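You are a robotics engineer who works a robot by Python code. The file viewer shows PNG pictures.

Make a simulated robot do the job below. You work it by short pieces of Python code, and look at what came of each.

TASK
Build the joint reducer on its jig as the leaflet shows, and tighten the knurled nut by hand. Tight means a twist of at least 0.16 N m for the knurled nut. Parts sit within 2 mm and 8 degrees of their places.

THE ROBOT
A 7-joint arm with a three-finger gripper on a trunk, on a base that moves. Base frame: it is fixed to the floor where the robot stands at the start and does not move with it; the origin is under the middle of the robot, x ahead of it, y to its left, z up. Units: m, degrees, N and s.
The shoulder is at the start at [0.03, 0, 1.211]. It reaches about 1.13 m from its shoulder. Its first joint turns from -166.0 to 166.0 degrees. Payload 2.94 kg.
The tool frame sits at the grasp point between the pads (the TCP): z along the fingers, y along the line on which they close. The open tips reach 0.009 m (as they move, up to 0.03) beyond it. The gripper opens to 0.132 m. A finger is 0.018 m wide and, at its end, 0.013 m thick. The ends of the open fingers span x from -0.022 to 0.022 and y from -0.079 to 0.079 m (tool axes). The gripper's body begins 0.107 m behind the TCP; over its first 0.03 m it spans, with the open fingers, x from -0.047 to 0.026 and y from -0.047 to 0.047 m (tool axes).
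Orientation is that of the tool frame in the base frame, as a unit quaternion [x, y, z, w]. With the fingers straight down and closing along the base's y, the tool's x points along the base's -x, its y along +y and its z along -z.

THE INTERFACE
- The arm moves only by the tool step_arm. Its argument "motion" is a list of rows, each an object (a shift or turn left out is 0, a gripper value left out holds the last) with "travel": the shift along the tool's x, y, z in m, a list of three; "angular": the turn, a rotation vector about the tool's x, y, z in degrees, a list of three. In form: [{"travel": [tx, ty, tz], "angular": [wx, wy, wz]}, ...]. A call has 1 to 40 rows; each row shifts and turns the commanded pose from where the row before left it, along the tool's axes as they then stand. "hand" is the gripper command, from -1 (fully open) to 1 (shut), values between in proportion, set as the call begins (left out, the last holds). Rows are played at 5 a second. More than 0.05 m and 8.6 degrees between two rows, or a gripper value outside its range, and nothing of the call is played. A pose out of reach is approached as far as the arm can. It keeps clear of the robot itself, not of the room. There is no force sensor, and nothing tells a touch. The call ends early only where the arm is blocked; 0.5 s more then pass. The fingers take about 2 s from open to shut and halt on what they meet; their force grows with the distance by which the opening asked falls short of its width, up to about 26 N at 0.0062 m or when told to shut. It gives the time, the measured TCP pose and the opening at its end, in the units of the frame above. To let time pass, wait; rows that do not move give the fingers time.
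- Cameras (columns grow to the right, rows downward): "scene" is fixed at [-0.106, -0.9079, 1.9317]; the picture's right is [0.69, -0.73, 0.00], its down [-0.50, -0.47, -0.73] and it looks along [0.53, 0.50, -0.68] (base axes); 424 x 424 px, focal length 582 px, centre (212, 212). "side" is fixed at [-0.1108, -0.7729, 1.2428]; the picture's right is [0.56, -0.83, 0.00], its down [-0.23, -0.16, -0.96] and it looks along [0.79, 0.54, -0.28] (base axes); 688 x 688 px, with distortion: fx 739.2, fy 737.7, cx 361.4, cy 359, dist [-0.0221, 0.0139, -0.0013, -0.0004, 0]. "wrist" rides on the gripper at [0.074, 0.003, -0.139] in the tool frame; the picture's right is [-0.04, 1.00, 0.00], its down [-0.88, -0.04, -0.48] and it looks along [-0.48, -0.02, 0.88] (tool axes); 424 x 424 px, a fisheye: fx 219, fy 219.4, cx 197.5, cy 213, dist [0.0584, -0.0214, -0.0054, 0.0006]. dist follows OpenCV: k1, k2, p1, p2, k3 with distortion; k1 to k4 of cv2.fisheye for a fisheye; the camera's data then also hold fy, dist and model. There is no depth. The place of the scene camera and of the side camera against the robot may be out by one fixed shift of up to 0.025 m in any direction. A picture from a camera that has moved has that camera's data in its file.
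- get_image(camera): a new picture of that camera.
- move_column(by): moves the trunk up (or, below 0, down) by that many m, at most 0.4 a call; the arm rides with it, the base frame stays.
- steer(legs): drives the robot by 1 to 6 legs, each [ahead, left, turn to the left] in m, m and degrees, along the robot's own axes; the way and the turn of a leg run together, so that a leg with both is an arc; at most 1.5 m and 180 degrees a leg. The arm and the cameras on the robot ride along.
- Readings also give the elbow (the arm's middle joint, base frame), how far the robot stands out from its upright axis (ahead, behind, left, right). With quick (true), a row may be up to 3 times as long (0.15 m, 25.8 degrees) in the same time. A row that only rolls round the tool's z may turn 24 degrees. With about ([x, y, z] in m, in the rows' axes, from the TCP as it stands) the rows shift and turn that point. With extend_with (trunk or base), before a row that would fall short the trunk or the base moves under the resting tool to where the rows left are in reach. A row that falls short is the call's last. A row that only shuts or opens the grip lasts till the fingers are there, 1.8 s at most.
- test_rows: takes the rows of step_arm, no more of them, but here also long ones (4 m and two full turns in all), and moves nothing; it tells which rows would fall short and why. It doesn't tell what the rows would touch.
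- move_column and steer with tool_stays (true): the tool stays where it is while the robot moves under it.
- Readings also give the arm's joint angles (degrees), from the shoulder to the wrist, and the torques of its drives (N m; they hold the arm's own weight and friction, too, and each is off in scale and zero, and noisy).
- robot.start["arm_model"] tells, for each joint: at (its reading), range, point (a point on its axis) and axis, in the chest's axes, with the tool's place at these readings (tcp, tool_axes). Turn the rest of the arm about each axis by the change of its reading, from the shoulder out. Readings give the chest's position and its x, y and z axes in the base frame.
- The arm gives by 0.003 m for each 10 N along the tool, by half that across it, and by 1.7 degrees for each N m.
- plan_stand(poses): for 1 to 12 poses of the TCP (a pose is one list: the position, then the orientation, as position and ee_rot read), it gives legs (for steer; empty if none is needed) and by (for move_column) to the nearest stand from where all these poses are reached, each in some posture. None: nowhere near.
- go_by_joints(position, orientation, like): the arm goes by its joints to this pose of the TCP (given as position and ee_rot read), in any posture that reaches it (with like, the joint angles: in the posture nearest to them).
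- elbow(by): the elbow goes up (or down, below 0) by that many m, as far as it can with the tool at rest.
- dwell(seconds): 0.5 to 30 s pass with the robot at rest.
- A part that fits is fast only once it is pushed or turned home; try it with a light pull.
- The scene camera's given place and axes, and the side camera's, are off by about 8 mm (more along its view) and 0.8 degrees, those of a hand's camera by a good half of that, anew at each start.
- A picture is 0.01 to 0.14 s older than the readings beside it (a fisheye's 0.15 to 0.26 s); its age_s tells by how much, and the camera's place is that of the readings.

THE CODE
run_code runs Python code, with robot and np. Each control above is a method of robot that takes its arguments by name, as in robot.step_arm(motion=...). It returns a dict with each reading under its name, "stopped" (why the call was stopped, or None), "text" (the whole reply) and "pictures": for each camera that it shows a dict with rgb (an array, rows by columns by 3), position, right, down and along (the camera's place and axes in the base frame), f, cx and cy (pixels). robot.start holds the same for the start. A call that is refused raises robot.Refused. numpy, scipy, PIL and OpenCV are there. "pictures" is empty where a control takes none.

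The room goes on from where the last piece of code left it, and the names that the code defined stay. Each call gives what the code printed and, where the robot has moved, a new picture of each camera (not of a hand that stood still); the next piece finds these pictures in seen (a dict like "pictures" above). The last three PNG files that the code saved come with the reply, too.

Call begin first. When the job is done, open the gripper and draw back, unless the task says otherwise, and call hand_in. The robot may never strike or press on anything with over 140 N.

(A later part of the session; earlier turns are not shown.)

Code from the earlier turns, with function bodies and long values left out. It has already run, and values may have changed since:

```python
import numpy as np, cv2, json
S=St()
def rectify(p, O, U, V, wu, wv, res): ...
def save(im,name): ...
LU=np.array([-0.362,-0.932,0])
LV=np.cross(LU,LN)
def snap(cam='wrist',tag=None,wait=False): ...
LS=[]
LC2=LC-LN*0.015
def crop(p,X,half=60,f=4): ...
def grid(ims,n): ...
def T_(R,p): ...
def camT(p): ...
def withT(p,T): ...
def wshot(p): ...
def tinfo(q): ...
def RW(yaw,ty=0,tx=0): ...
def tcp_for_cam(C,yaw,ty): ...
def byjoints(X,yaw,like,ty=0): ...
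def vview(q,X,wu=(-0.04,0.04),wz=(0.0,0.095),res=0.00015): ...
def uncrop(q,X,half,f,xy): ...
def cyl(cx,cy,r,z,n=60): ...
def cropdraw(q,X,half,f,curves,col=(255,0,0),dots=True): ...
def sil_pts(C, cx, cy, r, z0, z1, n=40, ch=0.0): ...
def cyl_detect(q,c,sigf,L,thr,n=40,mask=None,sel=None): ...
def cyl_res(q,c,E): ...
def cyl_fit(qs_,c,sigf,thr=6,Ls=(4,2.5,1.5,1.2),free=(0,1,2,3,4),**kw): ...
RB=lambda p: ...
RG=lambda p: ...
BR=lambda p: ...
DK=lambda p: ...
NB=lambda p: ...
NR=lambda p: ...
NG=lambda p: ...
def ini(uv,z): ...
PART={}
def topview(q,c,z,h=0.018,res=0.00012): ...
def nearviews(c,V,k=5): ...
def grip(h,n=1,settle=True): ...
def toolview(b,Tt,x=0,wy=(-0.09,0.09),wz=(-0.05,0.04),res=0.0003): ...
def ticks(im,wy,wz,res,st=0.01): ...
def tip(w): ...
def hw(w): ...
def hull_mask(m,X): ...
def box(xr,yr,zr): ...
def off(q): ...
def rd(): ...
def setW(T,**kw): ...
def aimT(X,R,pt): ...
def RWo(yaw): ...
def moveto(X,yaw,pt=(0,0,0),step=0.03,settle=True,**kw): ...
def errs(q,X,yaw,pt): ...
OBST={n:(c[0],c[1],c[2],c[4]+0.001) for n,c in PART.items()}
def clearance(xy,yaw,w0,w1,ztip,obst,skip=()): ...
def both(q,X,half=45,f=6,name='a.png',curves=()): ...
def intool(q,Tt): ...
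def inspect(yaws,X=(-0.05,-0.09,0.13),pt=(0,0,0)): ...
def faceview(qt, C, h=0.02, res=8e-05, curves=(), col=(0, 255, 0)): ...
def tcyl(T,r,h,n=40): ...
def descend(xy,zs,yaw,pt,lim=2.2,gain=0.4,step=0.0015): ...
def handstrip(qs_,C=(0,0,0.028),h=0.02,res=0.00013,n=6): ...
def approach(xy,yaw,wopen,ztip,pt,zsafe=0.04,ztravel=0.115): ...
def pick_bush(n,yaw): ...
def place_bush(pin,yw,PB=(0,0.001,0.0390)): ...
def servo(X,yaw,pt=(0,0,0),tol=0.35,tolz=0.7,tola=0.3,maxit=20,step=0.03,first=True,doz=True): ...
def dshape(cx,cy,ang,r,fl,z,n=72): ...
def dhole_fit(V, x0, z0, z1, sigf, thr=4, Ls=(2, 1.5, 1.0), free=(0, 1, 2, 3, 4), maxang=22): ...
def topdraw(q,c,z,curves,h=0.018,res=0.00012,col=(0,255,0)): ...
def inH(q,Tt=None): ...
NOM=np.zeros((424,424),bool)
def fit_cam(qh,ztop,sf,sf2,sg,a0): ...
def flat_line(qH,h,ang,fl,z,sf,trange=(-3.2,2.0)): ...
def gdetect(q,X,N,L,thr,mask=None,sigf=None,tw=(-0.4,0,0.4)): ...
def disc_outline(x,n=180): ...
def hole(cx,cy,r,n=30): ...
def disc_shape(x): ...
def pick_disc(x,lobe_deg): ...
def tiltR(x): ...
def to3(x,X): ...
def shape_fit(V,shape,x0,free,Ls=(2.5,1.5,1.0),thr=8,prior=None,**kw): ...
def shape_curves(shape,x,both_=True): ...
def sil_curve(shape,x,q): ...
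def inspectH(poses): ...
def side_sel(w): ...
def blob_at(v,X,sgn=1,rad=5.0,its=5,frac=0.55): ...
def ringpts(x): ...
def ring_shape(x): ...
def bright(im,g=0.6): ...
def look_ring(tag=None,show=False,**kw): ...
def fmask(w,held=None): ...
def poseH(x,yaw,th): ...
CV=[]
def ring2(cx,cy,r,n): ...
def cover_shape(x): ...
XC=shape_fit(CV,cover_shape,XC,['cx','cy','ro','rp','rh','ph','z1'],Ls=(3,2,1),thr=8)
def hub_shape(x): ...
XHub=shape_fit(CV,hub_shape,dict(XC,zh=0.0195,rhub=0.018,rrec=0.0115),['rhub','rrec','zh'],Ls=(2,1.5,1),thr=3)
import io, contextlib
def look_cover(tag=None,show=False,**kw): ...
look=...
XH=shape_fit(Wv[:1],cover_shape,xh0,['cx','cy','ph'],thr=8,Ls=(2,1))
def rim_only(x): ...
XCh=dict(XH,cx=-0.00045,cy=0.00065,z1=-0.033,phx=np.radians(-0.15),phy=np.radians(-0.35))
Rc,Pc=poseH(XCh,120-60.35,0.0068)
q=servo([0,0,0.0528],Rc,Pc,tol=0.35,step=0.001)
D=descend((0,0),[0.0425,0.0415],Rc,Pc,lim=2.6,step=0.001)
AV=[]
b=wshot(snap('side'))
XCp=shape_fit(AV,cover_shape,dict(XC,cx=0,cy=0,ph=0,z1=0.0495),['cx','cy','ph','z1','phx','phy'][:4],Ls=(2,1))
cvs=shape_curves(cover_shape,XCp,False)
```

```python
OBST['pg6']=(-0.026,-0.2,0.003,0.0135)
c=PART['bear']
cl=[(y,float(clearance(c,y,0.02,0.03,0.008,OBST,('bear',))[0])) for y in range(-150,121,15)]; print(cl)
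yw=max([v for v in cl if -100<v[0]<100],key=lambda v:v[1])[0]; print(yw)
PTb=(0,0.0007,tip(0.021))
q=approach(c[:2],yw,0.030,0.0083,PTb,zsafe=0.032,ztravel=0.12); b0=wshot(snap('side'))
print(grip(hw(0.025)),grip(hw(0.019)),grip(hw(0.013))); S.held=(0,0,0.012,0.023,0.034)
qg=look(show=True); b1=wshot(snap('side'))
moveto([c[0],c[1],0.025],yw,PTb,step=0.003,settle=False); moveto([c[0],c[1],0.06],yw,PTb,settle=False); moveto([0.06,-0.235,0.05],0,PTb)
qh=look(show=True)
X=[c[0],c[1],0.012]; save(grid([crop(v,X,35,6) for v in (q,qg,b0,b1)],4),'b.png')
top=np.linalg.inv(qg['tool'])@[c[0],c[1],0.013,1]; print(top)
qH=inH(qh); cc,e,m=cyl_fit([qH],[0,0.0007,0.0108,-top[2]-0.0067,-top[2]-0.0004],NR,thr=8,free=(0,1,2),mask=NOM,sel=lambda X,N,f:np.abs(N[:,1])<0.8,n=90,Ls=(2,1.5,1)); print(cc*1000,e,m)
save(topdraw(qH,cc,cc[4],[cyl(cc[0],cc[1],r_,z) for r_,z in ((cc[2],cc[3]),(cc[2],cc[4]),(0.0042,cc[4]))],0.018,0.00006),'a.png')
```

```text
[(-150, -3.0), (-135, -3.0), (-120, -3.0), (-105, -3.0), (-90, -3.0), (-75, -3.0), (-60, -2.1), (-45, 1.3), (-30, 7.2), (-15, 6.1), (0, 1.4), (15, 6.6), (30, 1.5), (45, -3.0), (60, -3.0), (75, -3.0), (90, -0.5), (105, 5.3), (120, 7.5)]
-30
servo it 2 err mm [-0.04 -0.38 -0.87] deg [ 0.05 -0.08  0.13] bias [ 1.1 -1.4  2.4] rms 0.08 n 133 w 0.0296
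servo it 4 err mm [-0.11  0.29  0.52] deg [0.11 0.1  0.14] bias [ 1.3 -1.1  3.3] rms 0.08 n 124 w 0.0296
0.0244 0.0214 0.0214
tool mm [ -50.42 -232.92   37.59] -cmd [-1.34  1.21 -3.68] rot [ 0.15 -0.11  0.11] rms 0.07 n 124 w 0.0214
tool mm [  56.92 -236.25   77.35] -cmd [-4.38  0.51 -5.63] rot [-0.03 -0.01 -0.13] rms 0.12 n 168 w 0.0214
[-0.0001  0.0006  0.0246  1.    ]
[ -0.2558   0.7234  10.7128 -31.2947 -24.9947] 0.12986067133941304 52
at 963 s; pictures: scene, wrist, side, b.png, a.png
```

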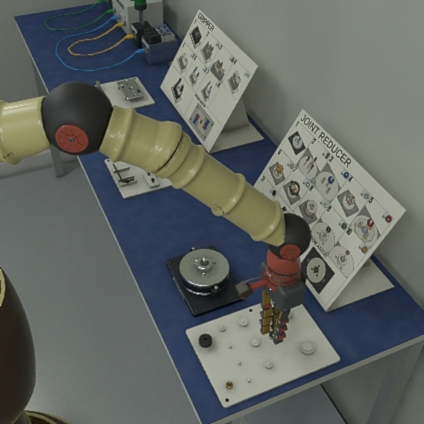

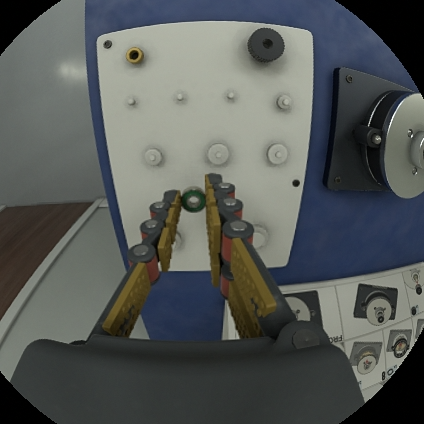

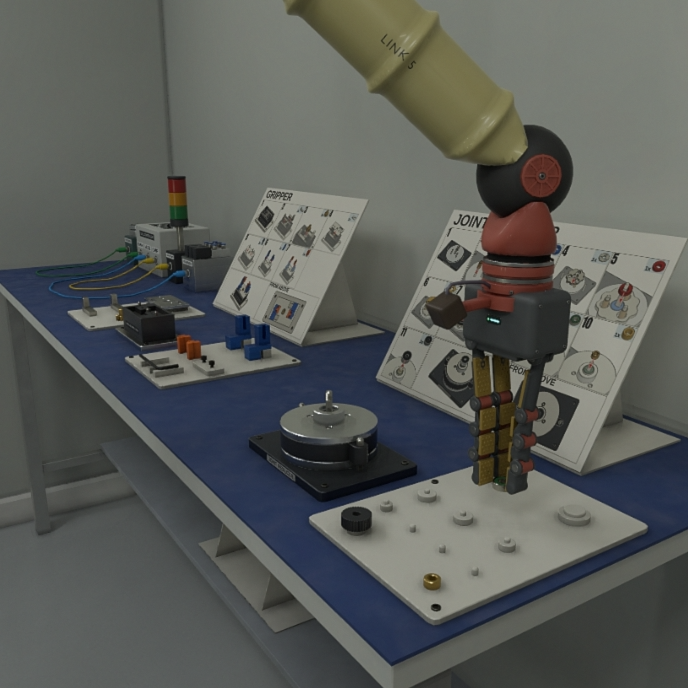

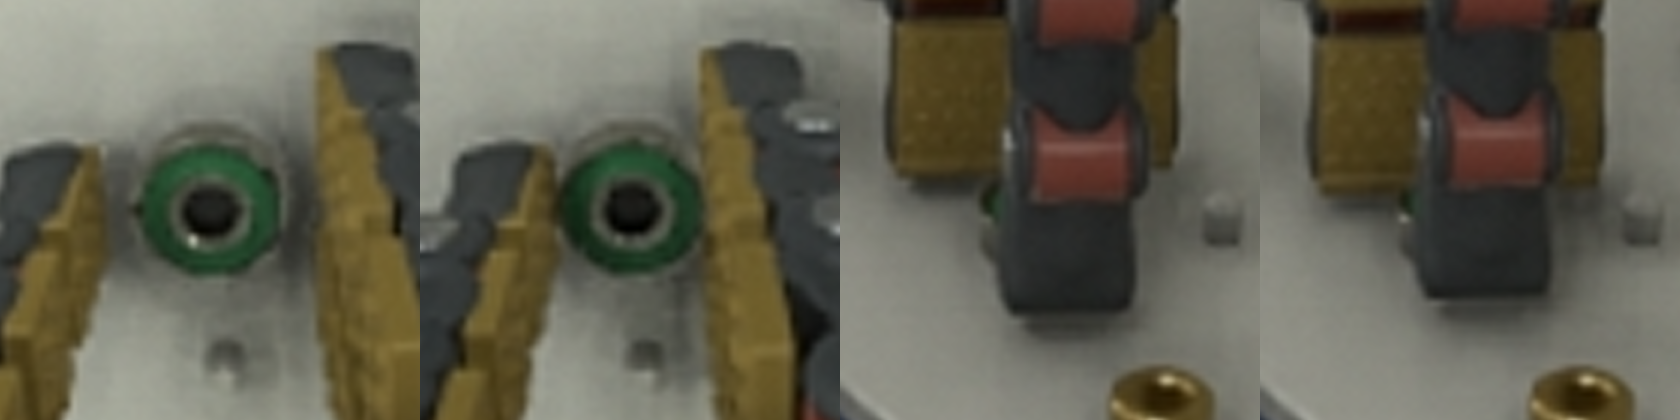

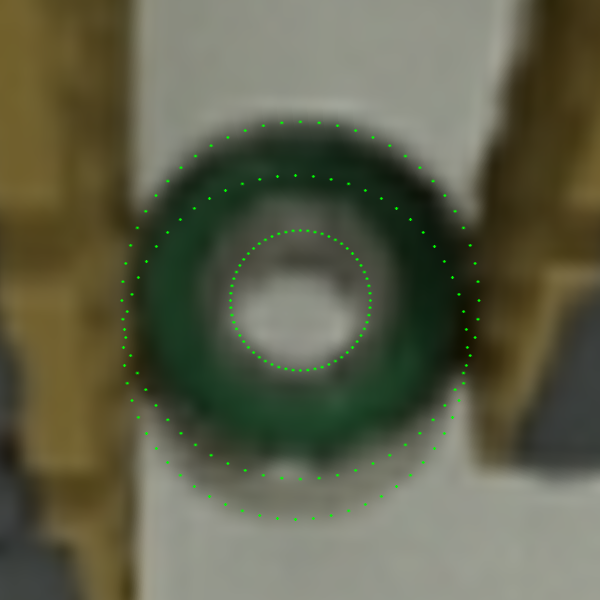

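```python
OBST.pop('bear')
PBe=(0.00015,0.00075,0.0316); yw=57
moveto([0.04,-0.2,0.12],20,PBe,settle=False); moveto([0,0,0.12],yw,PBe,settle=False)
q=servo([0,0,0.097],yw,PBe,tol=0.6,tolz=1,step=0.01)
q=servo([0,0,0.0895],yw,PBe,tol=0.3,step=0.002)
b=wshot(snap('side')); cv_=tcyl(T_(np.eye(3),[0.00015,0.00075,0.0313]),0.0108,0.0064,50)
save(np.hstack([faceview(intool(v,q['tool']),np.array([0,0,0.031]),0.022,0.00007,curves=cv_) for v in (q,b)]),'a.png')
```

```text
servo it 5 err mm [ 0.59  0.07 -0.29] deg [ 0.07 -0.04 -0.18] bias [ 0.8 -0.1  2.6] rms 0.08 n 142 w 0.0214
servo it 6 err mm [ 0.16 -0.07 -0.27] deg [ 0.19  0.18 -0.19] bias [0.9 0.1 3.2] rms 0.09 n 138 w 0.0214
at 982 s; pictures: scene, wrist, side, a.png
```

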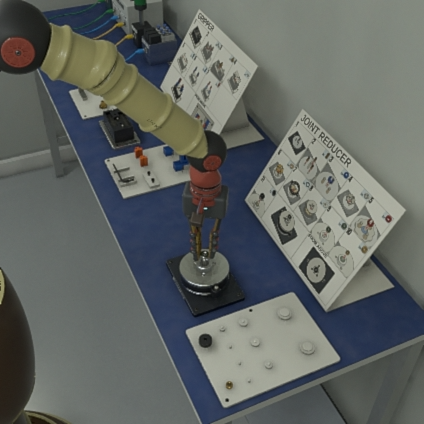

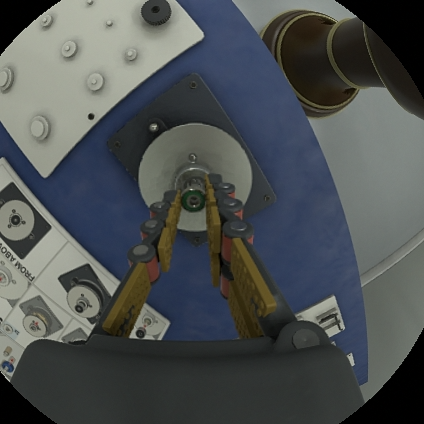

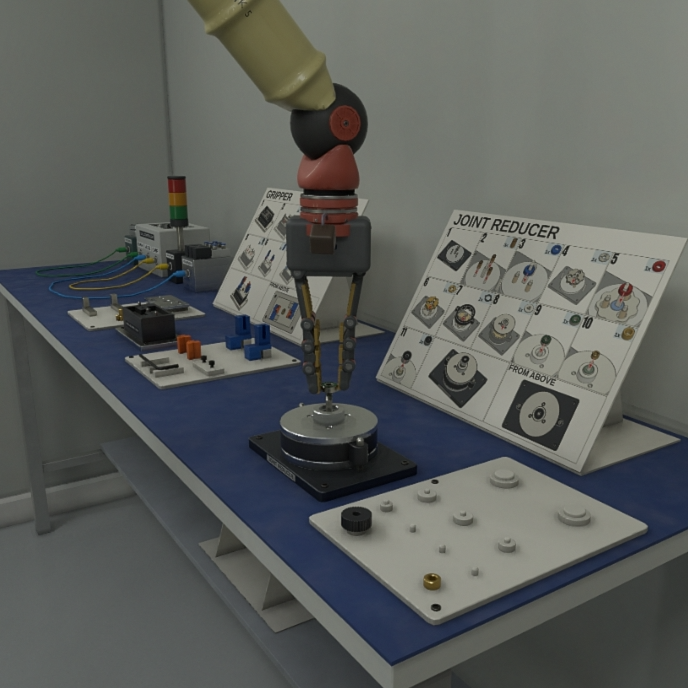

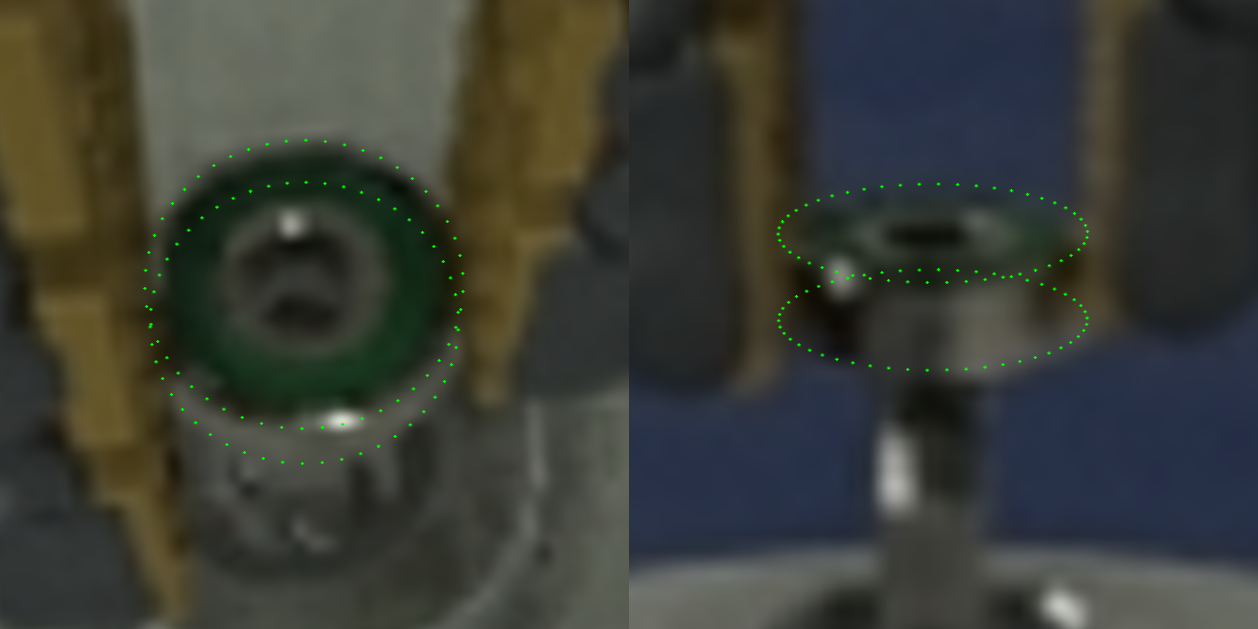

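```python
D=[q]+descend((0,0),[0.086,0.083,0.079,0.074,0.069,0.066,0.064],yw,PBe,lim=2.6,step=0.001)
save(handstrip(D,n=4),'b.png'); b=both(D[-1],[0,0,0.068],30,9,name='a.png')
```

```text
z 86.0 err [ 1.29 -0.4   2.27] deg [ 0.25  0.2  -0.2 ] w 0.0214 tq [-21.69, -16.45, -11.22] rms 0.08
z 83.0 err [ 1.57 -0.37  4.98] deg [ 0.18  0.14 -0.22] w 0.0214 tq [-18.39, -14.29, -9.44] rms 0.09
LAG
at 985 s; pictures: scene, wrist, side, b.png, a.png
```

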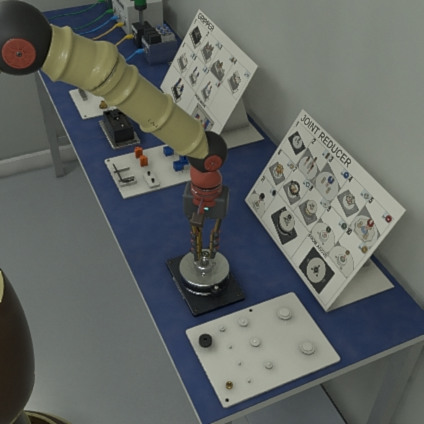

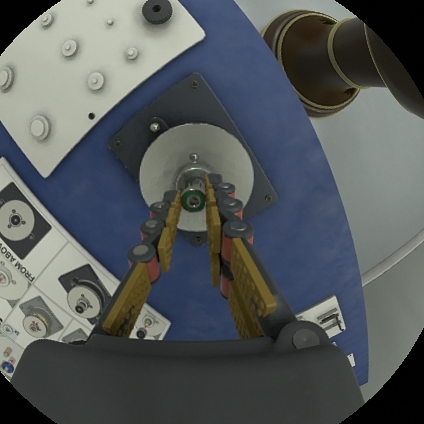

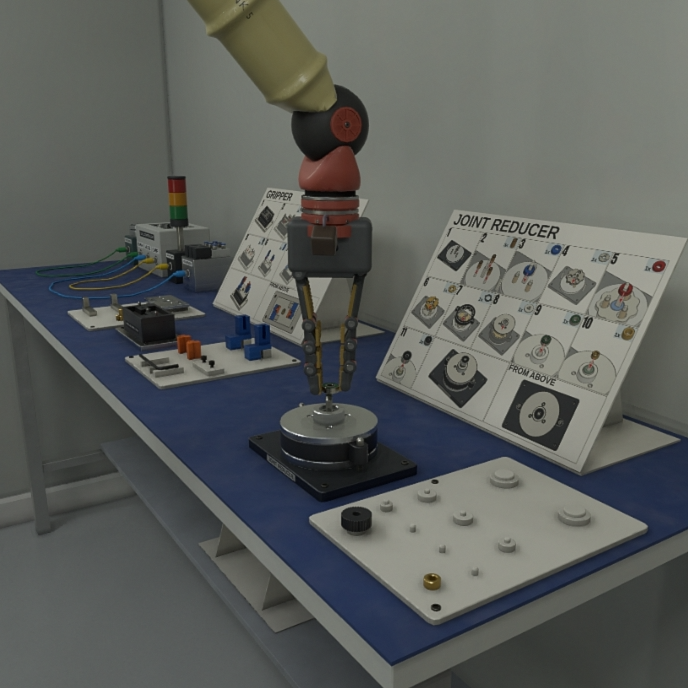

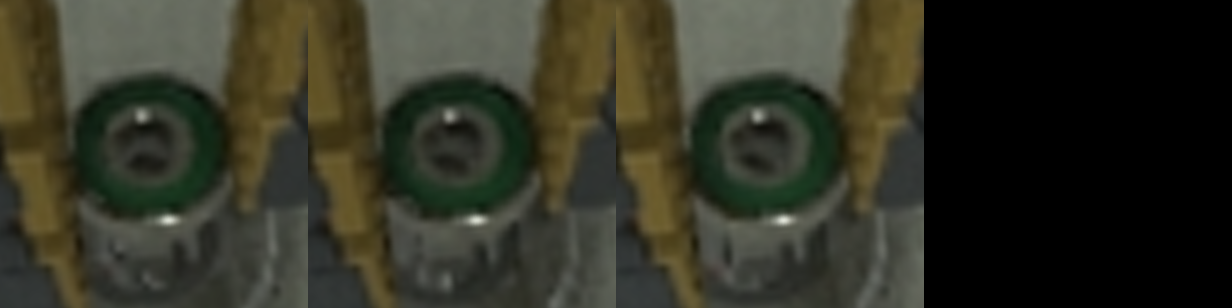

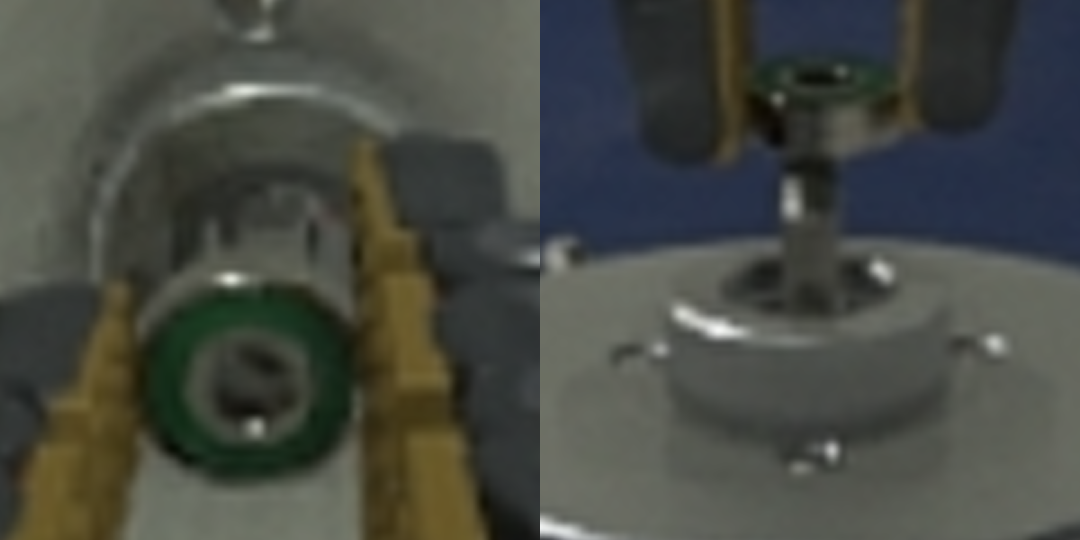

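```python
def start_on(xy,yaw,pt,zhover,zin,tries=6,tol=0.3):
    for k in range(tries):
        q=servo([*xy,zhover],yaw,pt,tol=tol,tolz=0.5,step=0.002)
        moveto([*xy,zin],yaw,pt,step=0.001); q=look(); e,a=errs(q,[*xy,zin],yaw,pt); print('  try',k,'err',np.round(-e*1000,2))
        if np.hypot(*e[:2])<0.0008 and -e[2]<0.0013: return q
    raise RuntimeError('did not start')
moveto([0,0,0.0905],yw,PBe,step=0.002)
q=start_on((0,0),yw,PBe,0.0892,0.086)
D=[q]+descend((0,0),[0.083,0.079,0.074,0.069,0.066,0.064],yw,PBe,lim=2.6,step=0.001)
save(handstrip(D,n=4),'b.png'); b=both(D[-1],[0,0,0.068],30,9,name='a.png')
```

```text
servo it 5 err mm [-0.26  0.12  0.07] deg [ 0.06 -0.14 -0.2 ] bias [ 0.3 -0.1  2.8] rms 0.09 n 139 w 0.0214
  try 0 err [0.19 0.01 1.  ]
z 83.0 err [ 0.25 -0.06  0.21] deg [ 0.02 -0.02 -0.17] w 0.0214 tq [-22.92, -17.51, -12.71] rms 0.06
z 79.0 err [-0.42 -0.12 -0.4 ] deg [ 0.03 -0.16 -0.17] w 0.0214 tq [-22.69, -16.76, -10.74] rms 0.07
z 74.0 err [-0.33 -0.02 -0.17] deg [ 0.04 -0.16 -0.19] w 0.0214 tq [-22.61, -17.0, -11.15] rms 0.09
z 69.0 err [-0.26 -0.36  0.73] deg [ 0.12 -0.24 -0.18] w 0.0214 tq [-22.87, -16.51, -10.18] rms 0.09
z 66.0 err [-0.23  0.08  0.39] deg [ 0.01 -0.17 -0.2 ] w 0.0214 tq [-22.83, -16.6, -10.45] rms 0.09
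z 64.0 err [-0.11  0.11 -0.29] deg [ 0.06 -0.08 -0.2 ] w 0.0214 tq [-22.28, -17.05, -11.55] rms 0.08
at 1005 s; pictures: scene, wrist, side, b.png, a.png
```

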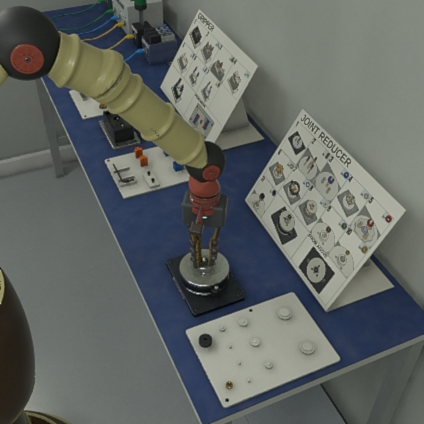

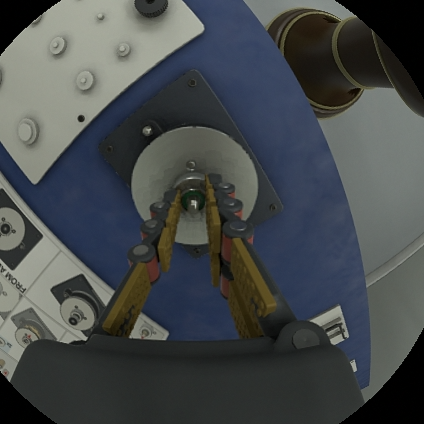

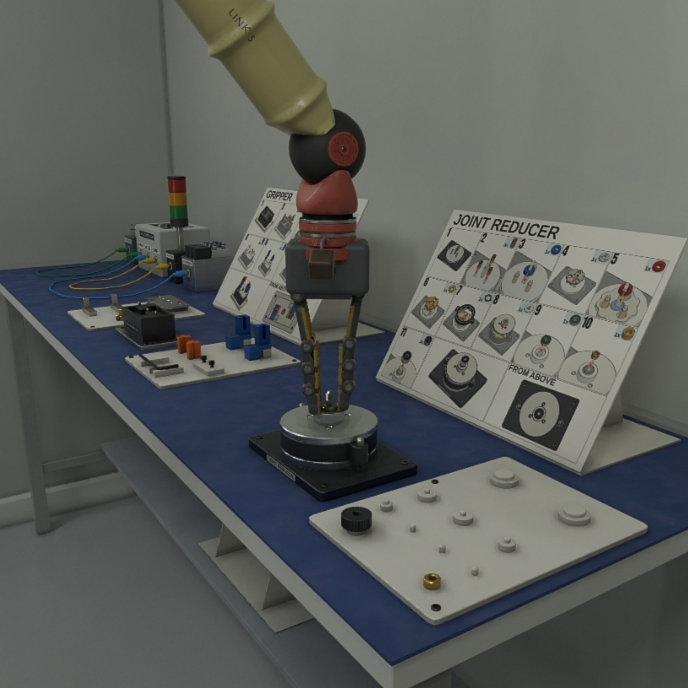

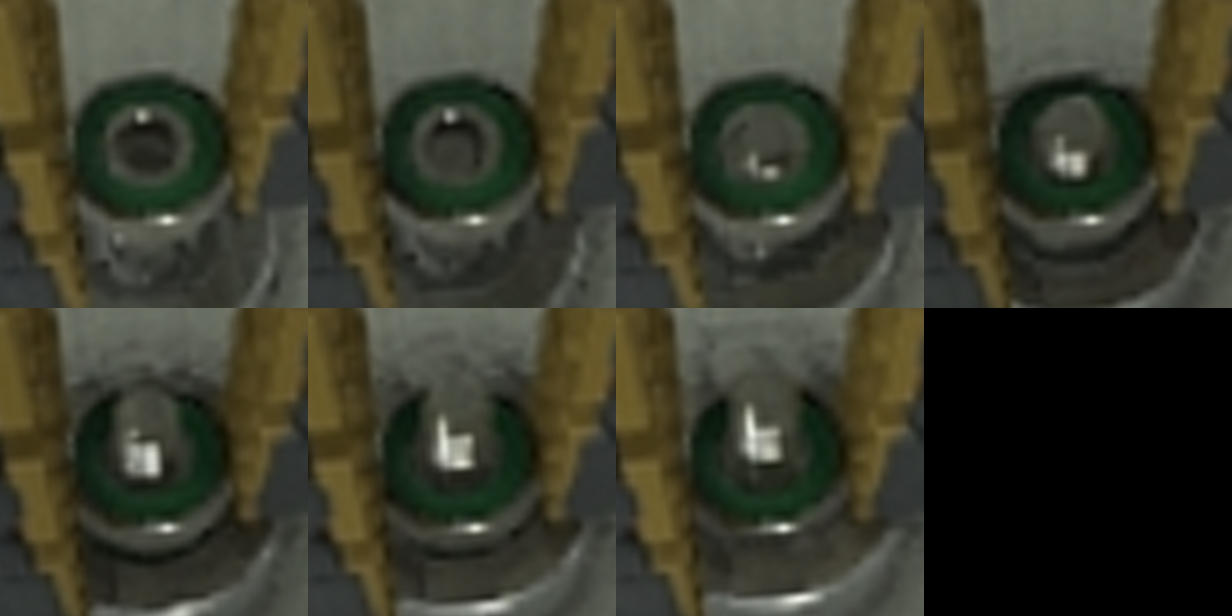

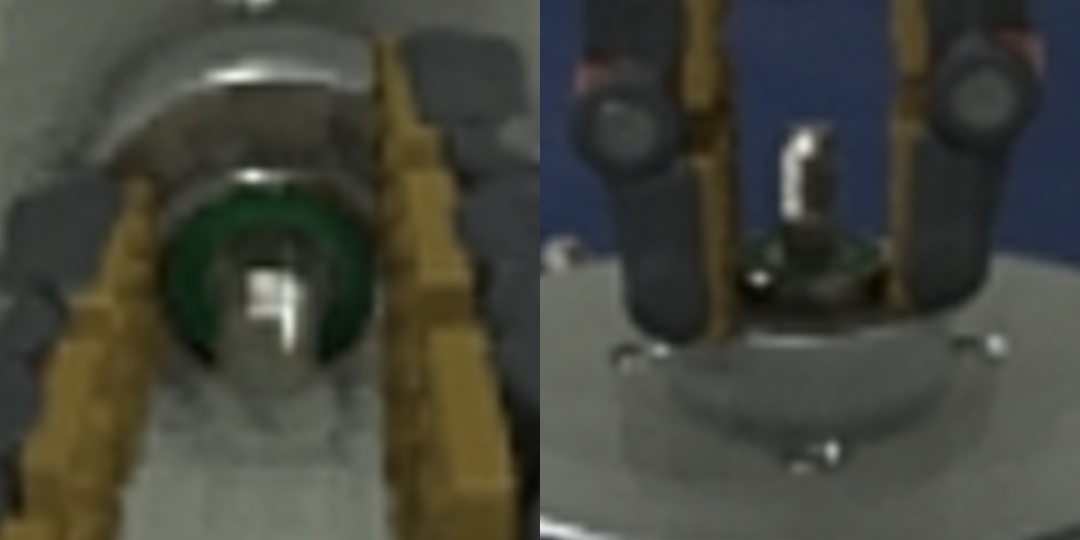

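```python
print(grip(hw(0.03))); S.held=None
moveto([0,0,0.08],yw,PBe,step=0.004,settle=False); moveto([0,0,0.11],yw,PBe); grip(hw(0.06))
q=look(show=True); b=both(q,[0,0,0.068],25,11,name='a.png',curves=[cyl(0,0,0.0108,0.065,30)])
```

```text
0.0301
tool mm [ -0.44   2.74 142.9 ] -cmd [-1.97  2.86 -1.53] rot [-0.08  0.02 -0.15] rms 0.09 n 148 w 0.06
at 1012 s; pictures: scene, wrist, side, a.png
```

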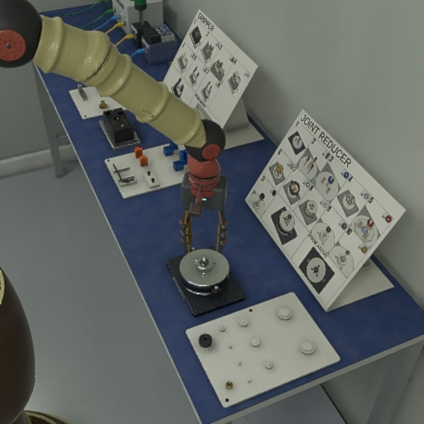

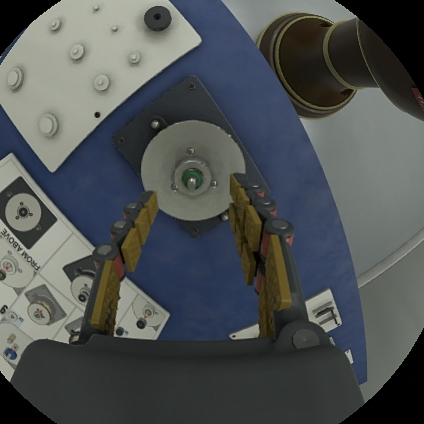

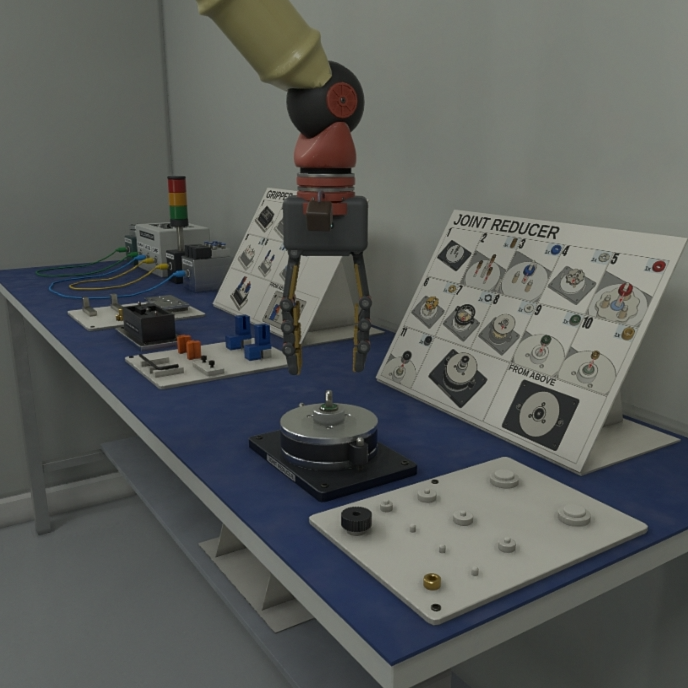

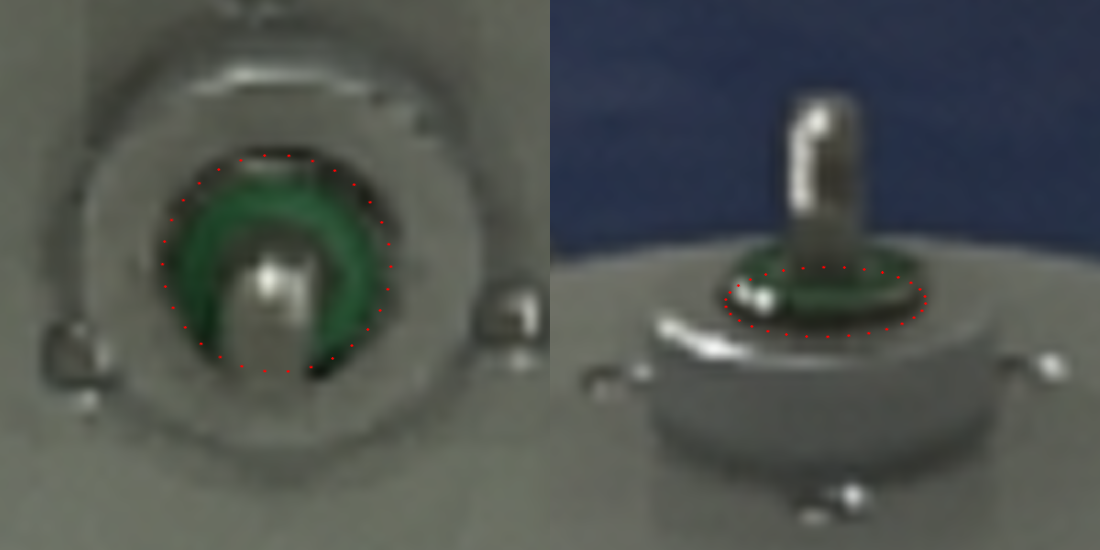

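```python
def one_circle(x):
    X,N=hole(x['cx'],x['cy'],x['r'],40); return X,N,x['z1'],x['z1']
CV2=[]
for v in CV:
    with contextlib.redirect_stdout(io.StringIO()): x=shape_fit([v],cover_shape,XC,['cx','cy'],Ls=(3,1.5),thr=8)
    T=camT(v); T[:2,3]-=[x['cx']-XC['cx'],x['cy']-XC['cy']]; CV2.append(withT(v,T))
XF=shape_fit(CV2,one_circle,dict(cx=XC['cx'],cy=XC['cy'],r=0.0072,z1=0.015),['r','z1'],Ls=(2,1.5,1),thr=5,sigf=lambda p:-p[...,1])
XHub2=shape_fit(CV2,hub_shape,XHub,['rhub','rrec','zh'],Ls=(1.5,1),thr=3)
XF2=shape_fit(CV2,one_circle,dict(cx=XC['cx'],cy=XC['cy'],r=0.0117,z1=0.0195),['r','z1'],Ls=(1.5,1),thr=2,sigf=lambda p:-p[...,1])
cvs=shape_curves(one_circle,XF,False)+shape_curves(one_circle,XF2,False)
save(bright(grid([cropdraw(v,[XC['cx'],XC['cy'],0.017],22,10,cvs,(0,255,0)) for v in (CV2[1],CV2[2],CV2[4])]+[crop(v,[XC['cx'],XC['cy'],0.017],22,10) for v in (CV2[1],CV2[2],CV2[4])],3),0.7),'a.png')
u,v,p=LS[4]; save(np.hstack([rectify(p,LC2+LU*u+LV*v,LU,LV,(-0.075,0.08),(-0.025,0.04),0.0001)]),'b.png')
```

```text
{'r': 7.28, 'z1': 17.24} rms 0.19 n 265
{'rhub': 18.8, 'rrec': 11.62, 'zh': 19.65} rms 0.46 n 691
{'r': 11.63, 'z1': 19.69} rms 0.40 n 280
at 1012 s; pictures: a.png, b.png
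```

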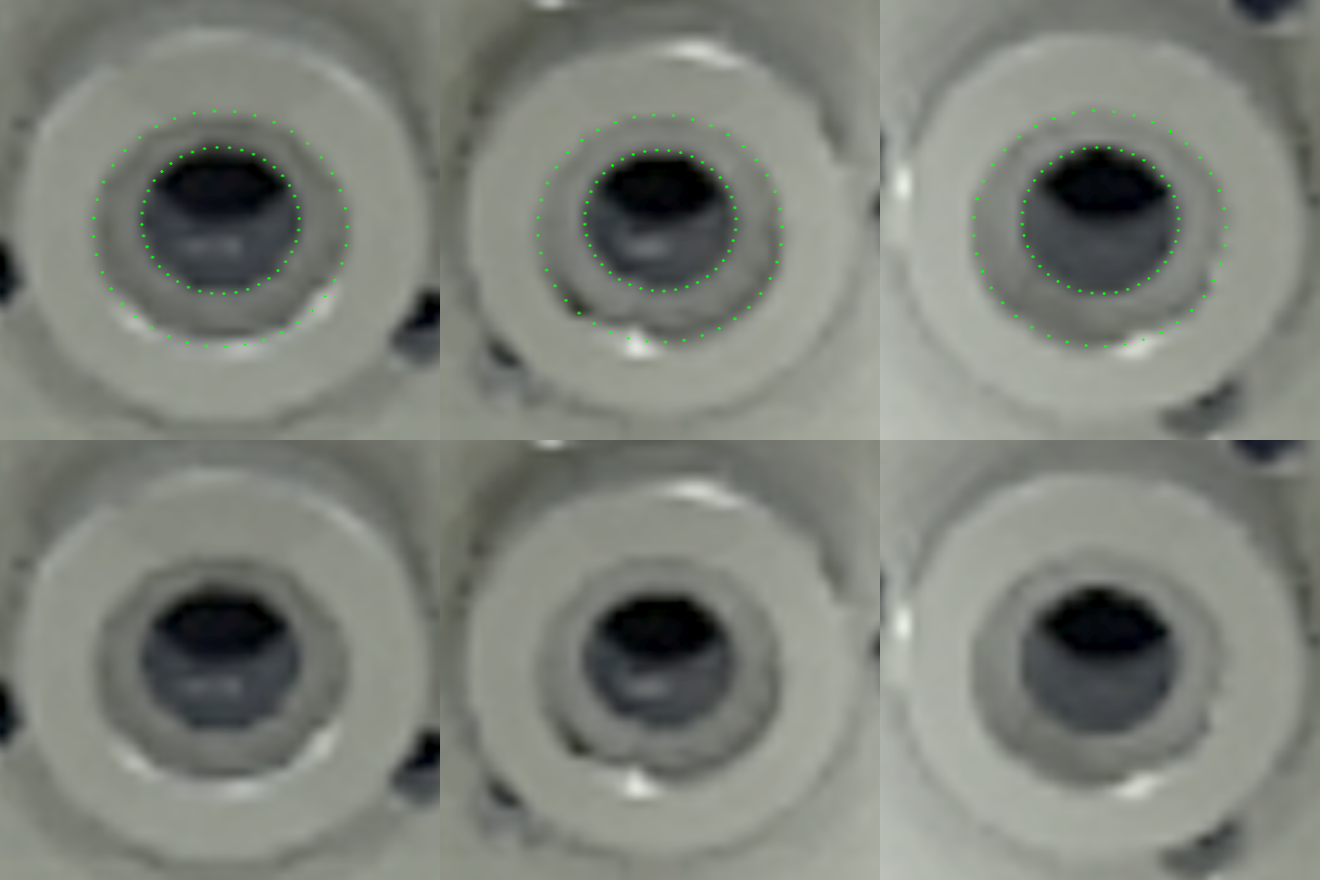

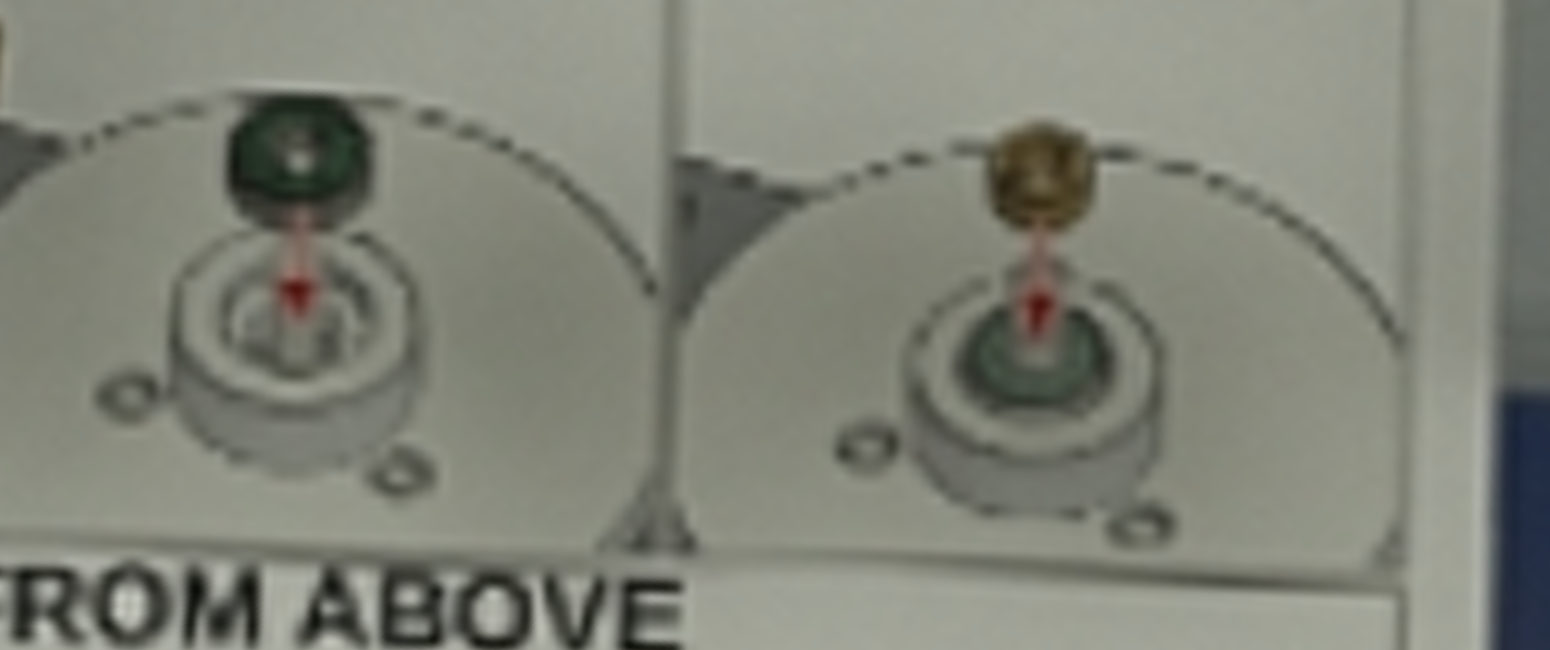

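```python
c=PART['spacer']; yw=20; print(clearance(c,yw,0.013,0.024,0.008,OBST,('spacer',)))
PTs=(0,0.001,tip(0.0137))
q=approach(c[:2],yw,0.025,0.0085,PTs,zsafe=0.03,ztravel=0.12); b0=wshot(snap('side'))
print(grip(hw(0.018)),grip(hw(0.012)),grip(hw(0.006))); S.held=(0,0,0.009,0.022,0.034)
qg=look(show=True); b1=wshot(snap('side'))
moveto([c[0],c[1],0.025],yw,PTs,step=0.003,settle=False); moveto([c[0],c[1],0.06],yw,PTs,settle=False); moveto([0.06,-0.235,0.055],0,PTs)
qh=look(show=True)
X=[c[0],c[1],0.012]; save(grid([crop(v,X,35,6) for v in (q,qg,b0,b1)],4),'b.png')
top=np.linalg.inv(qg['tool'])@[c[0],c[1],0.0143,1]; print(top)
qH=inH(qh); cc,e,m=cyl_fit([qH],[0,0.001,0.0074,-top[2]-0.0075,-top[2]-0.0007],NB,thr=8,free=(0,1,2),mask=NOM,sel=lambda X,N,f:np.abs(N[:,1])<0.7,n=90,Ls=(2,1.5,1)); print(cc*1000,e,m)
save(topdraw(qH,cc,cc[4],[cyl(cc[0],cc[1],r_,z) for r_,z in ((cc[2],cc[3]),(cc[2],cc[4]),(0.0043,cc[4]))],0.015,0.00005),'a.png')
```

```text
(np.float64(24.9), 'pg5')
servo it 8 err mm [0.25 0.37 0.64] deg [-0.07  0.08 -0.08] bias [0.8 0.3 3.8] rms 0.09 n 85 w 0.0251
servo it 1 err mm [0.2  0.17 0.1 ] deg [-0.07 -0.03 -0.08] bias [ 1.3 -1.   3. ] rms 0.09 n 74 w 0.0251
0.0179 0.0139 0.0134
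tool mm [ -68.   -283.97   38.03] -cmd [-0.86  1.03 -2.64] rot [-0.07 -0.15  0.12] rms 0.08 n 79 w 0.0134
tool mm [  58.93 -237.59   87.7 ] -cmd [-2.46 -0.67  0.53] rot [0.19 0.18 0.09] rms 0.12 n 165 w 0.0134
[0.0005 0.0011 0.0237 1.    ]
[  0.0671   0.876    7.3331 -31.2234 -24.4234] 0.14067792834216153 46
at 1039 s; pictures: scene, wrist, side, b.png, a.png
```

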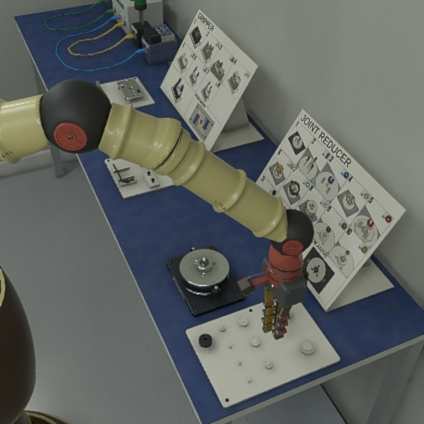

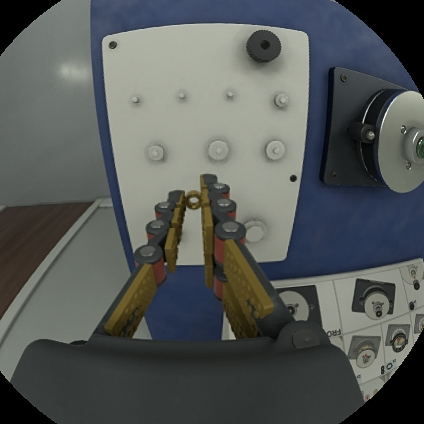

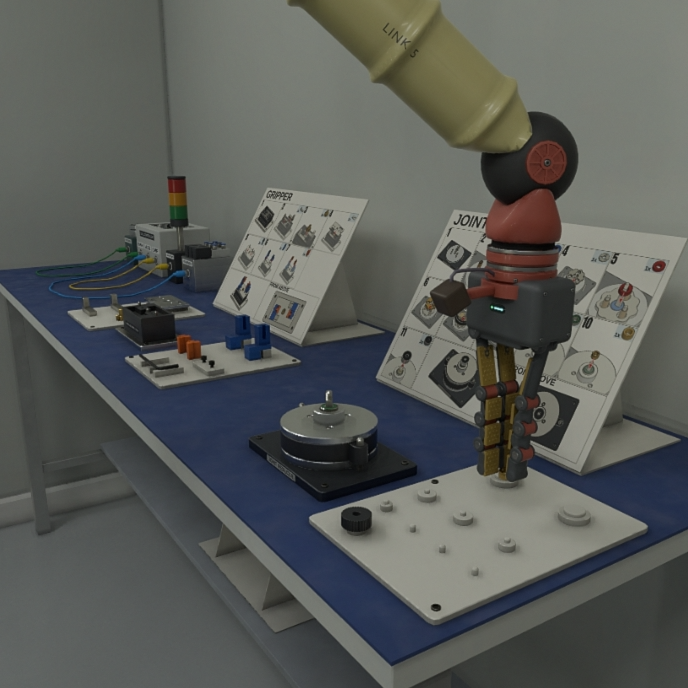

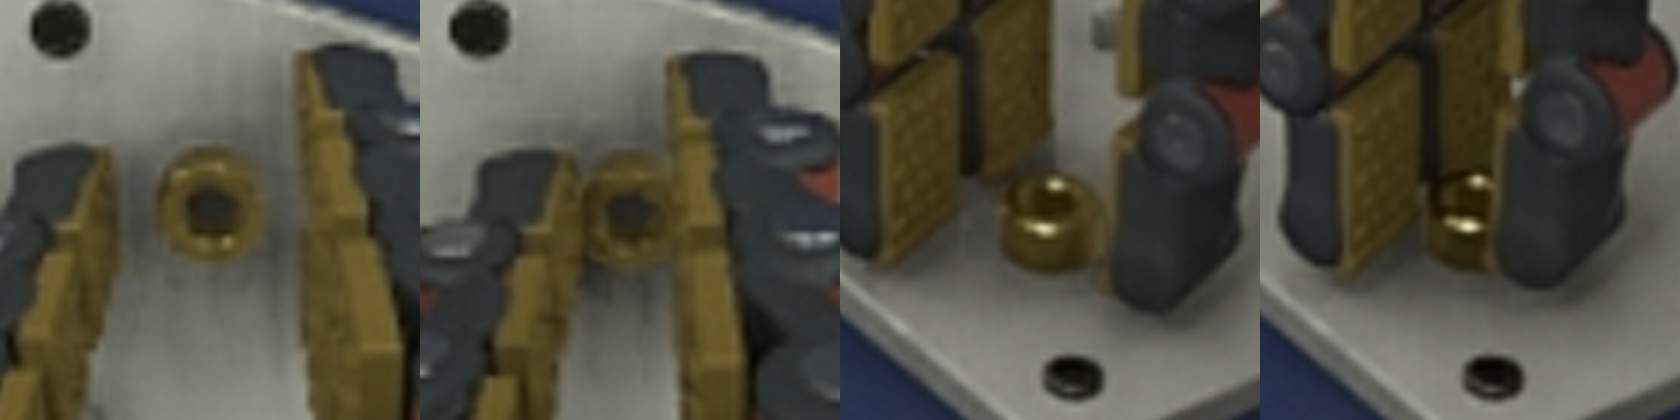

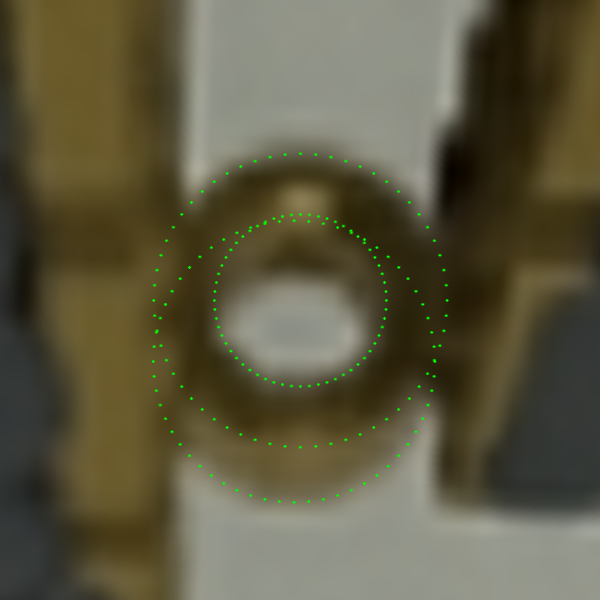

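```python
OBST.pop('spacer')
PS=(0.0,0.00095,0.032); yw=57
moveto([0.04,-0.2,0.12],20,PS,settle=False); moveto([0,0,0.12],yw,PS,settle=False)
q=servo([0,0,0.097],yw,PS,tol=0.6,tolz=1,step=0.01)
b=wshot(snap('side')); cv_=tcyl(T_(np.eye(3),[0,0.00095,0.0313]),0.0074,0.0068,40)
save(np.hstack([faceview(intool(v,q['tool']),np.array([0,0,0.031]),0.022,0.00009,curves=cv_) for v in (q,b)]),'c.png')
q=start_on((0,0),yw,PS,0.0895,0.086)
D=[q]+descend((0,0),[0.083,0.079,0.075,0.072,0.0695],yw,PS,lim=2.4,step=0.001)
save(handstrip(D,n=6),'b.png'); b=both(D[-1],[0,0,0.072],30,9,name='a.png')
```

```text
servo it 1 err mm [ 0.28 -0.2  -0.55] deg [0.01 0.16 0.13] bias [1.2 0.4 3.5] rms 0.08 n 141 w 0.0134
servo it 7 err mm [ 0.16 -0.11  0.12] deg [-0.06 -0.01  0.12] bias [0.8 0.5 3. ] rms 0.07 n 138 w 0.0134
  try 0 err [-0.19  0.16 -0.27]
z 83.0 err [-0.33  0.21 -0.69] deg [-0.1  -0.03  0.13] w 0.0134 tq [-22.79, -16.64, -10.58] rms 0.08
z 79.0 err [-0.04 -0.06 -0.04] deg [-0.08  0.1   0.13] w 0.0134 tq [-22.78, -17.53, -12.52] rms 0.09
z 75.0 err [-0.03 -0.47 -0.57] deg [-0.    0.11  0.11] w 0.0134 tq [-22.81, -17.36, -11.85] rms 0.06
z 72.0 err [-0.52 -0.18 -0.32] deg [-0.07  0.03  0.11] w 0.0134 tq [-22.89, -17.01, -11.12] rms 0.09
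z 69.5 err [-0.41 -0.03  0.2 ] deg [-0.07  0.04  0.12] w 0.0134 tq [-22.9, -17.07, -11.11] rms 0.09
at 1065 s; pictures: scene, wrist, side, c.png, b.png, a.png
```

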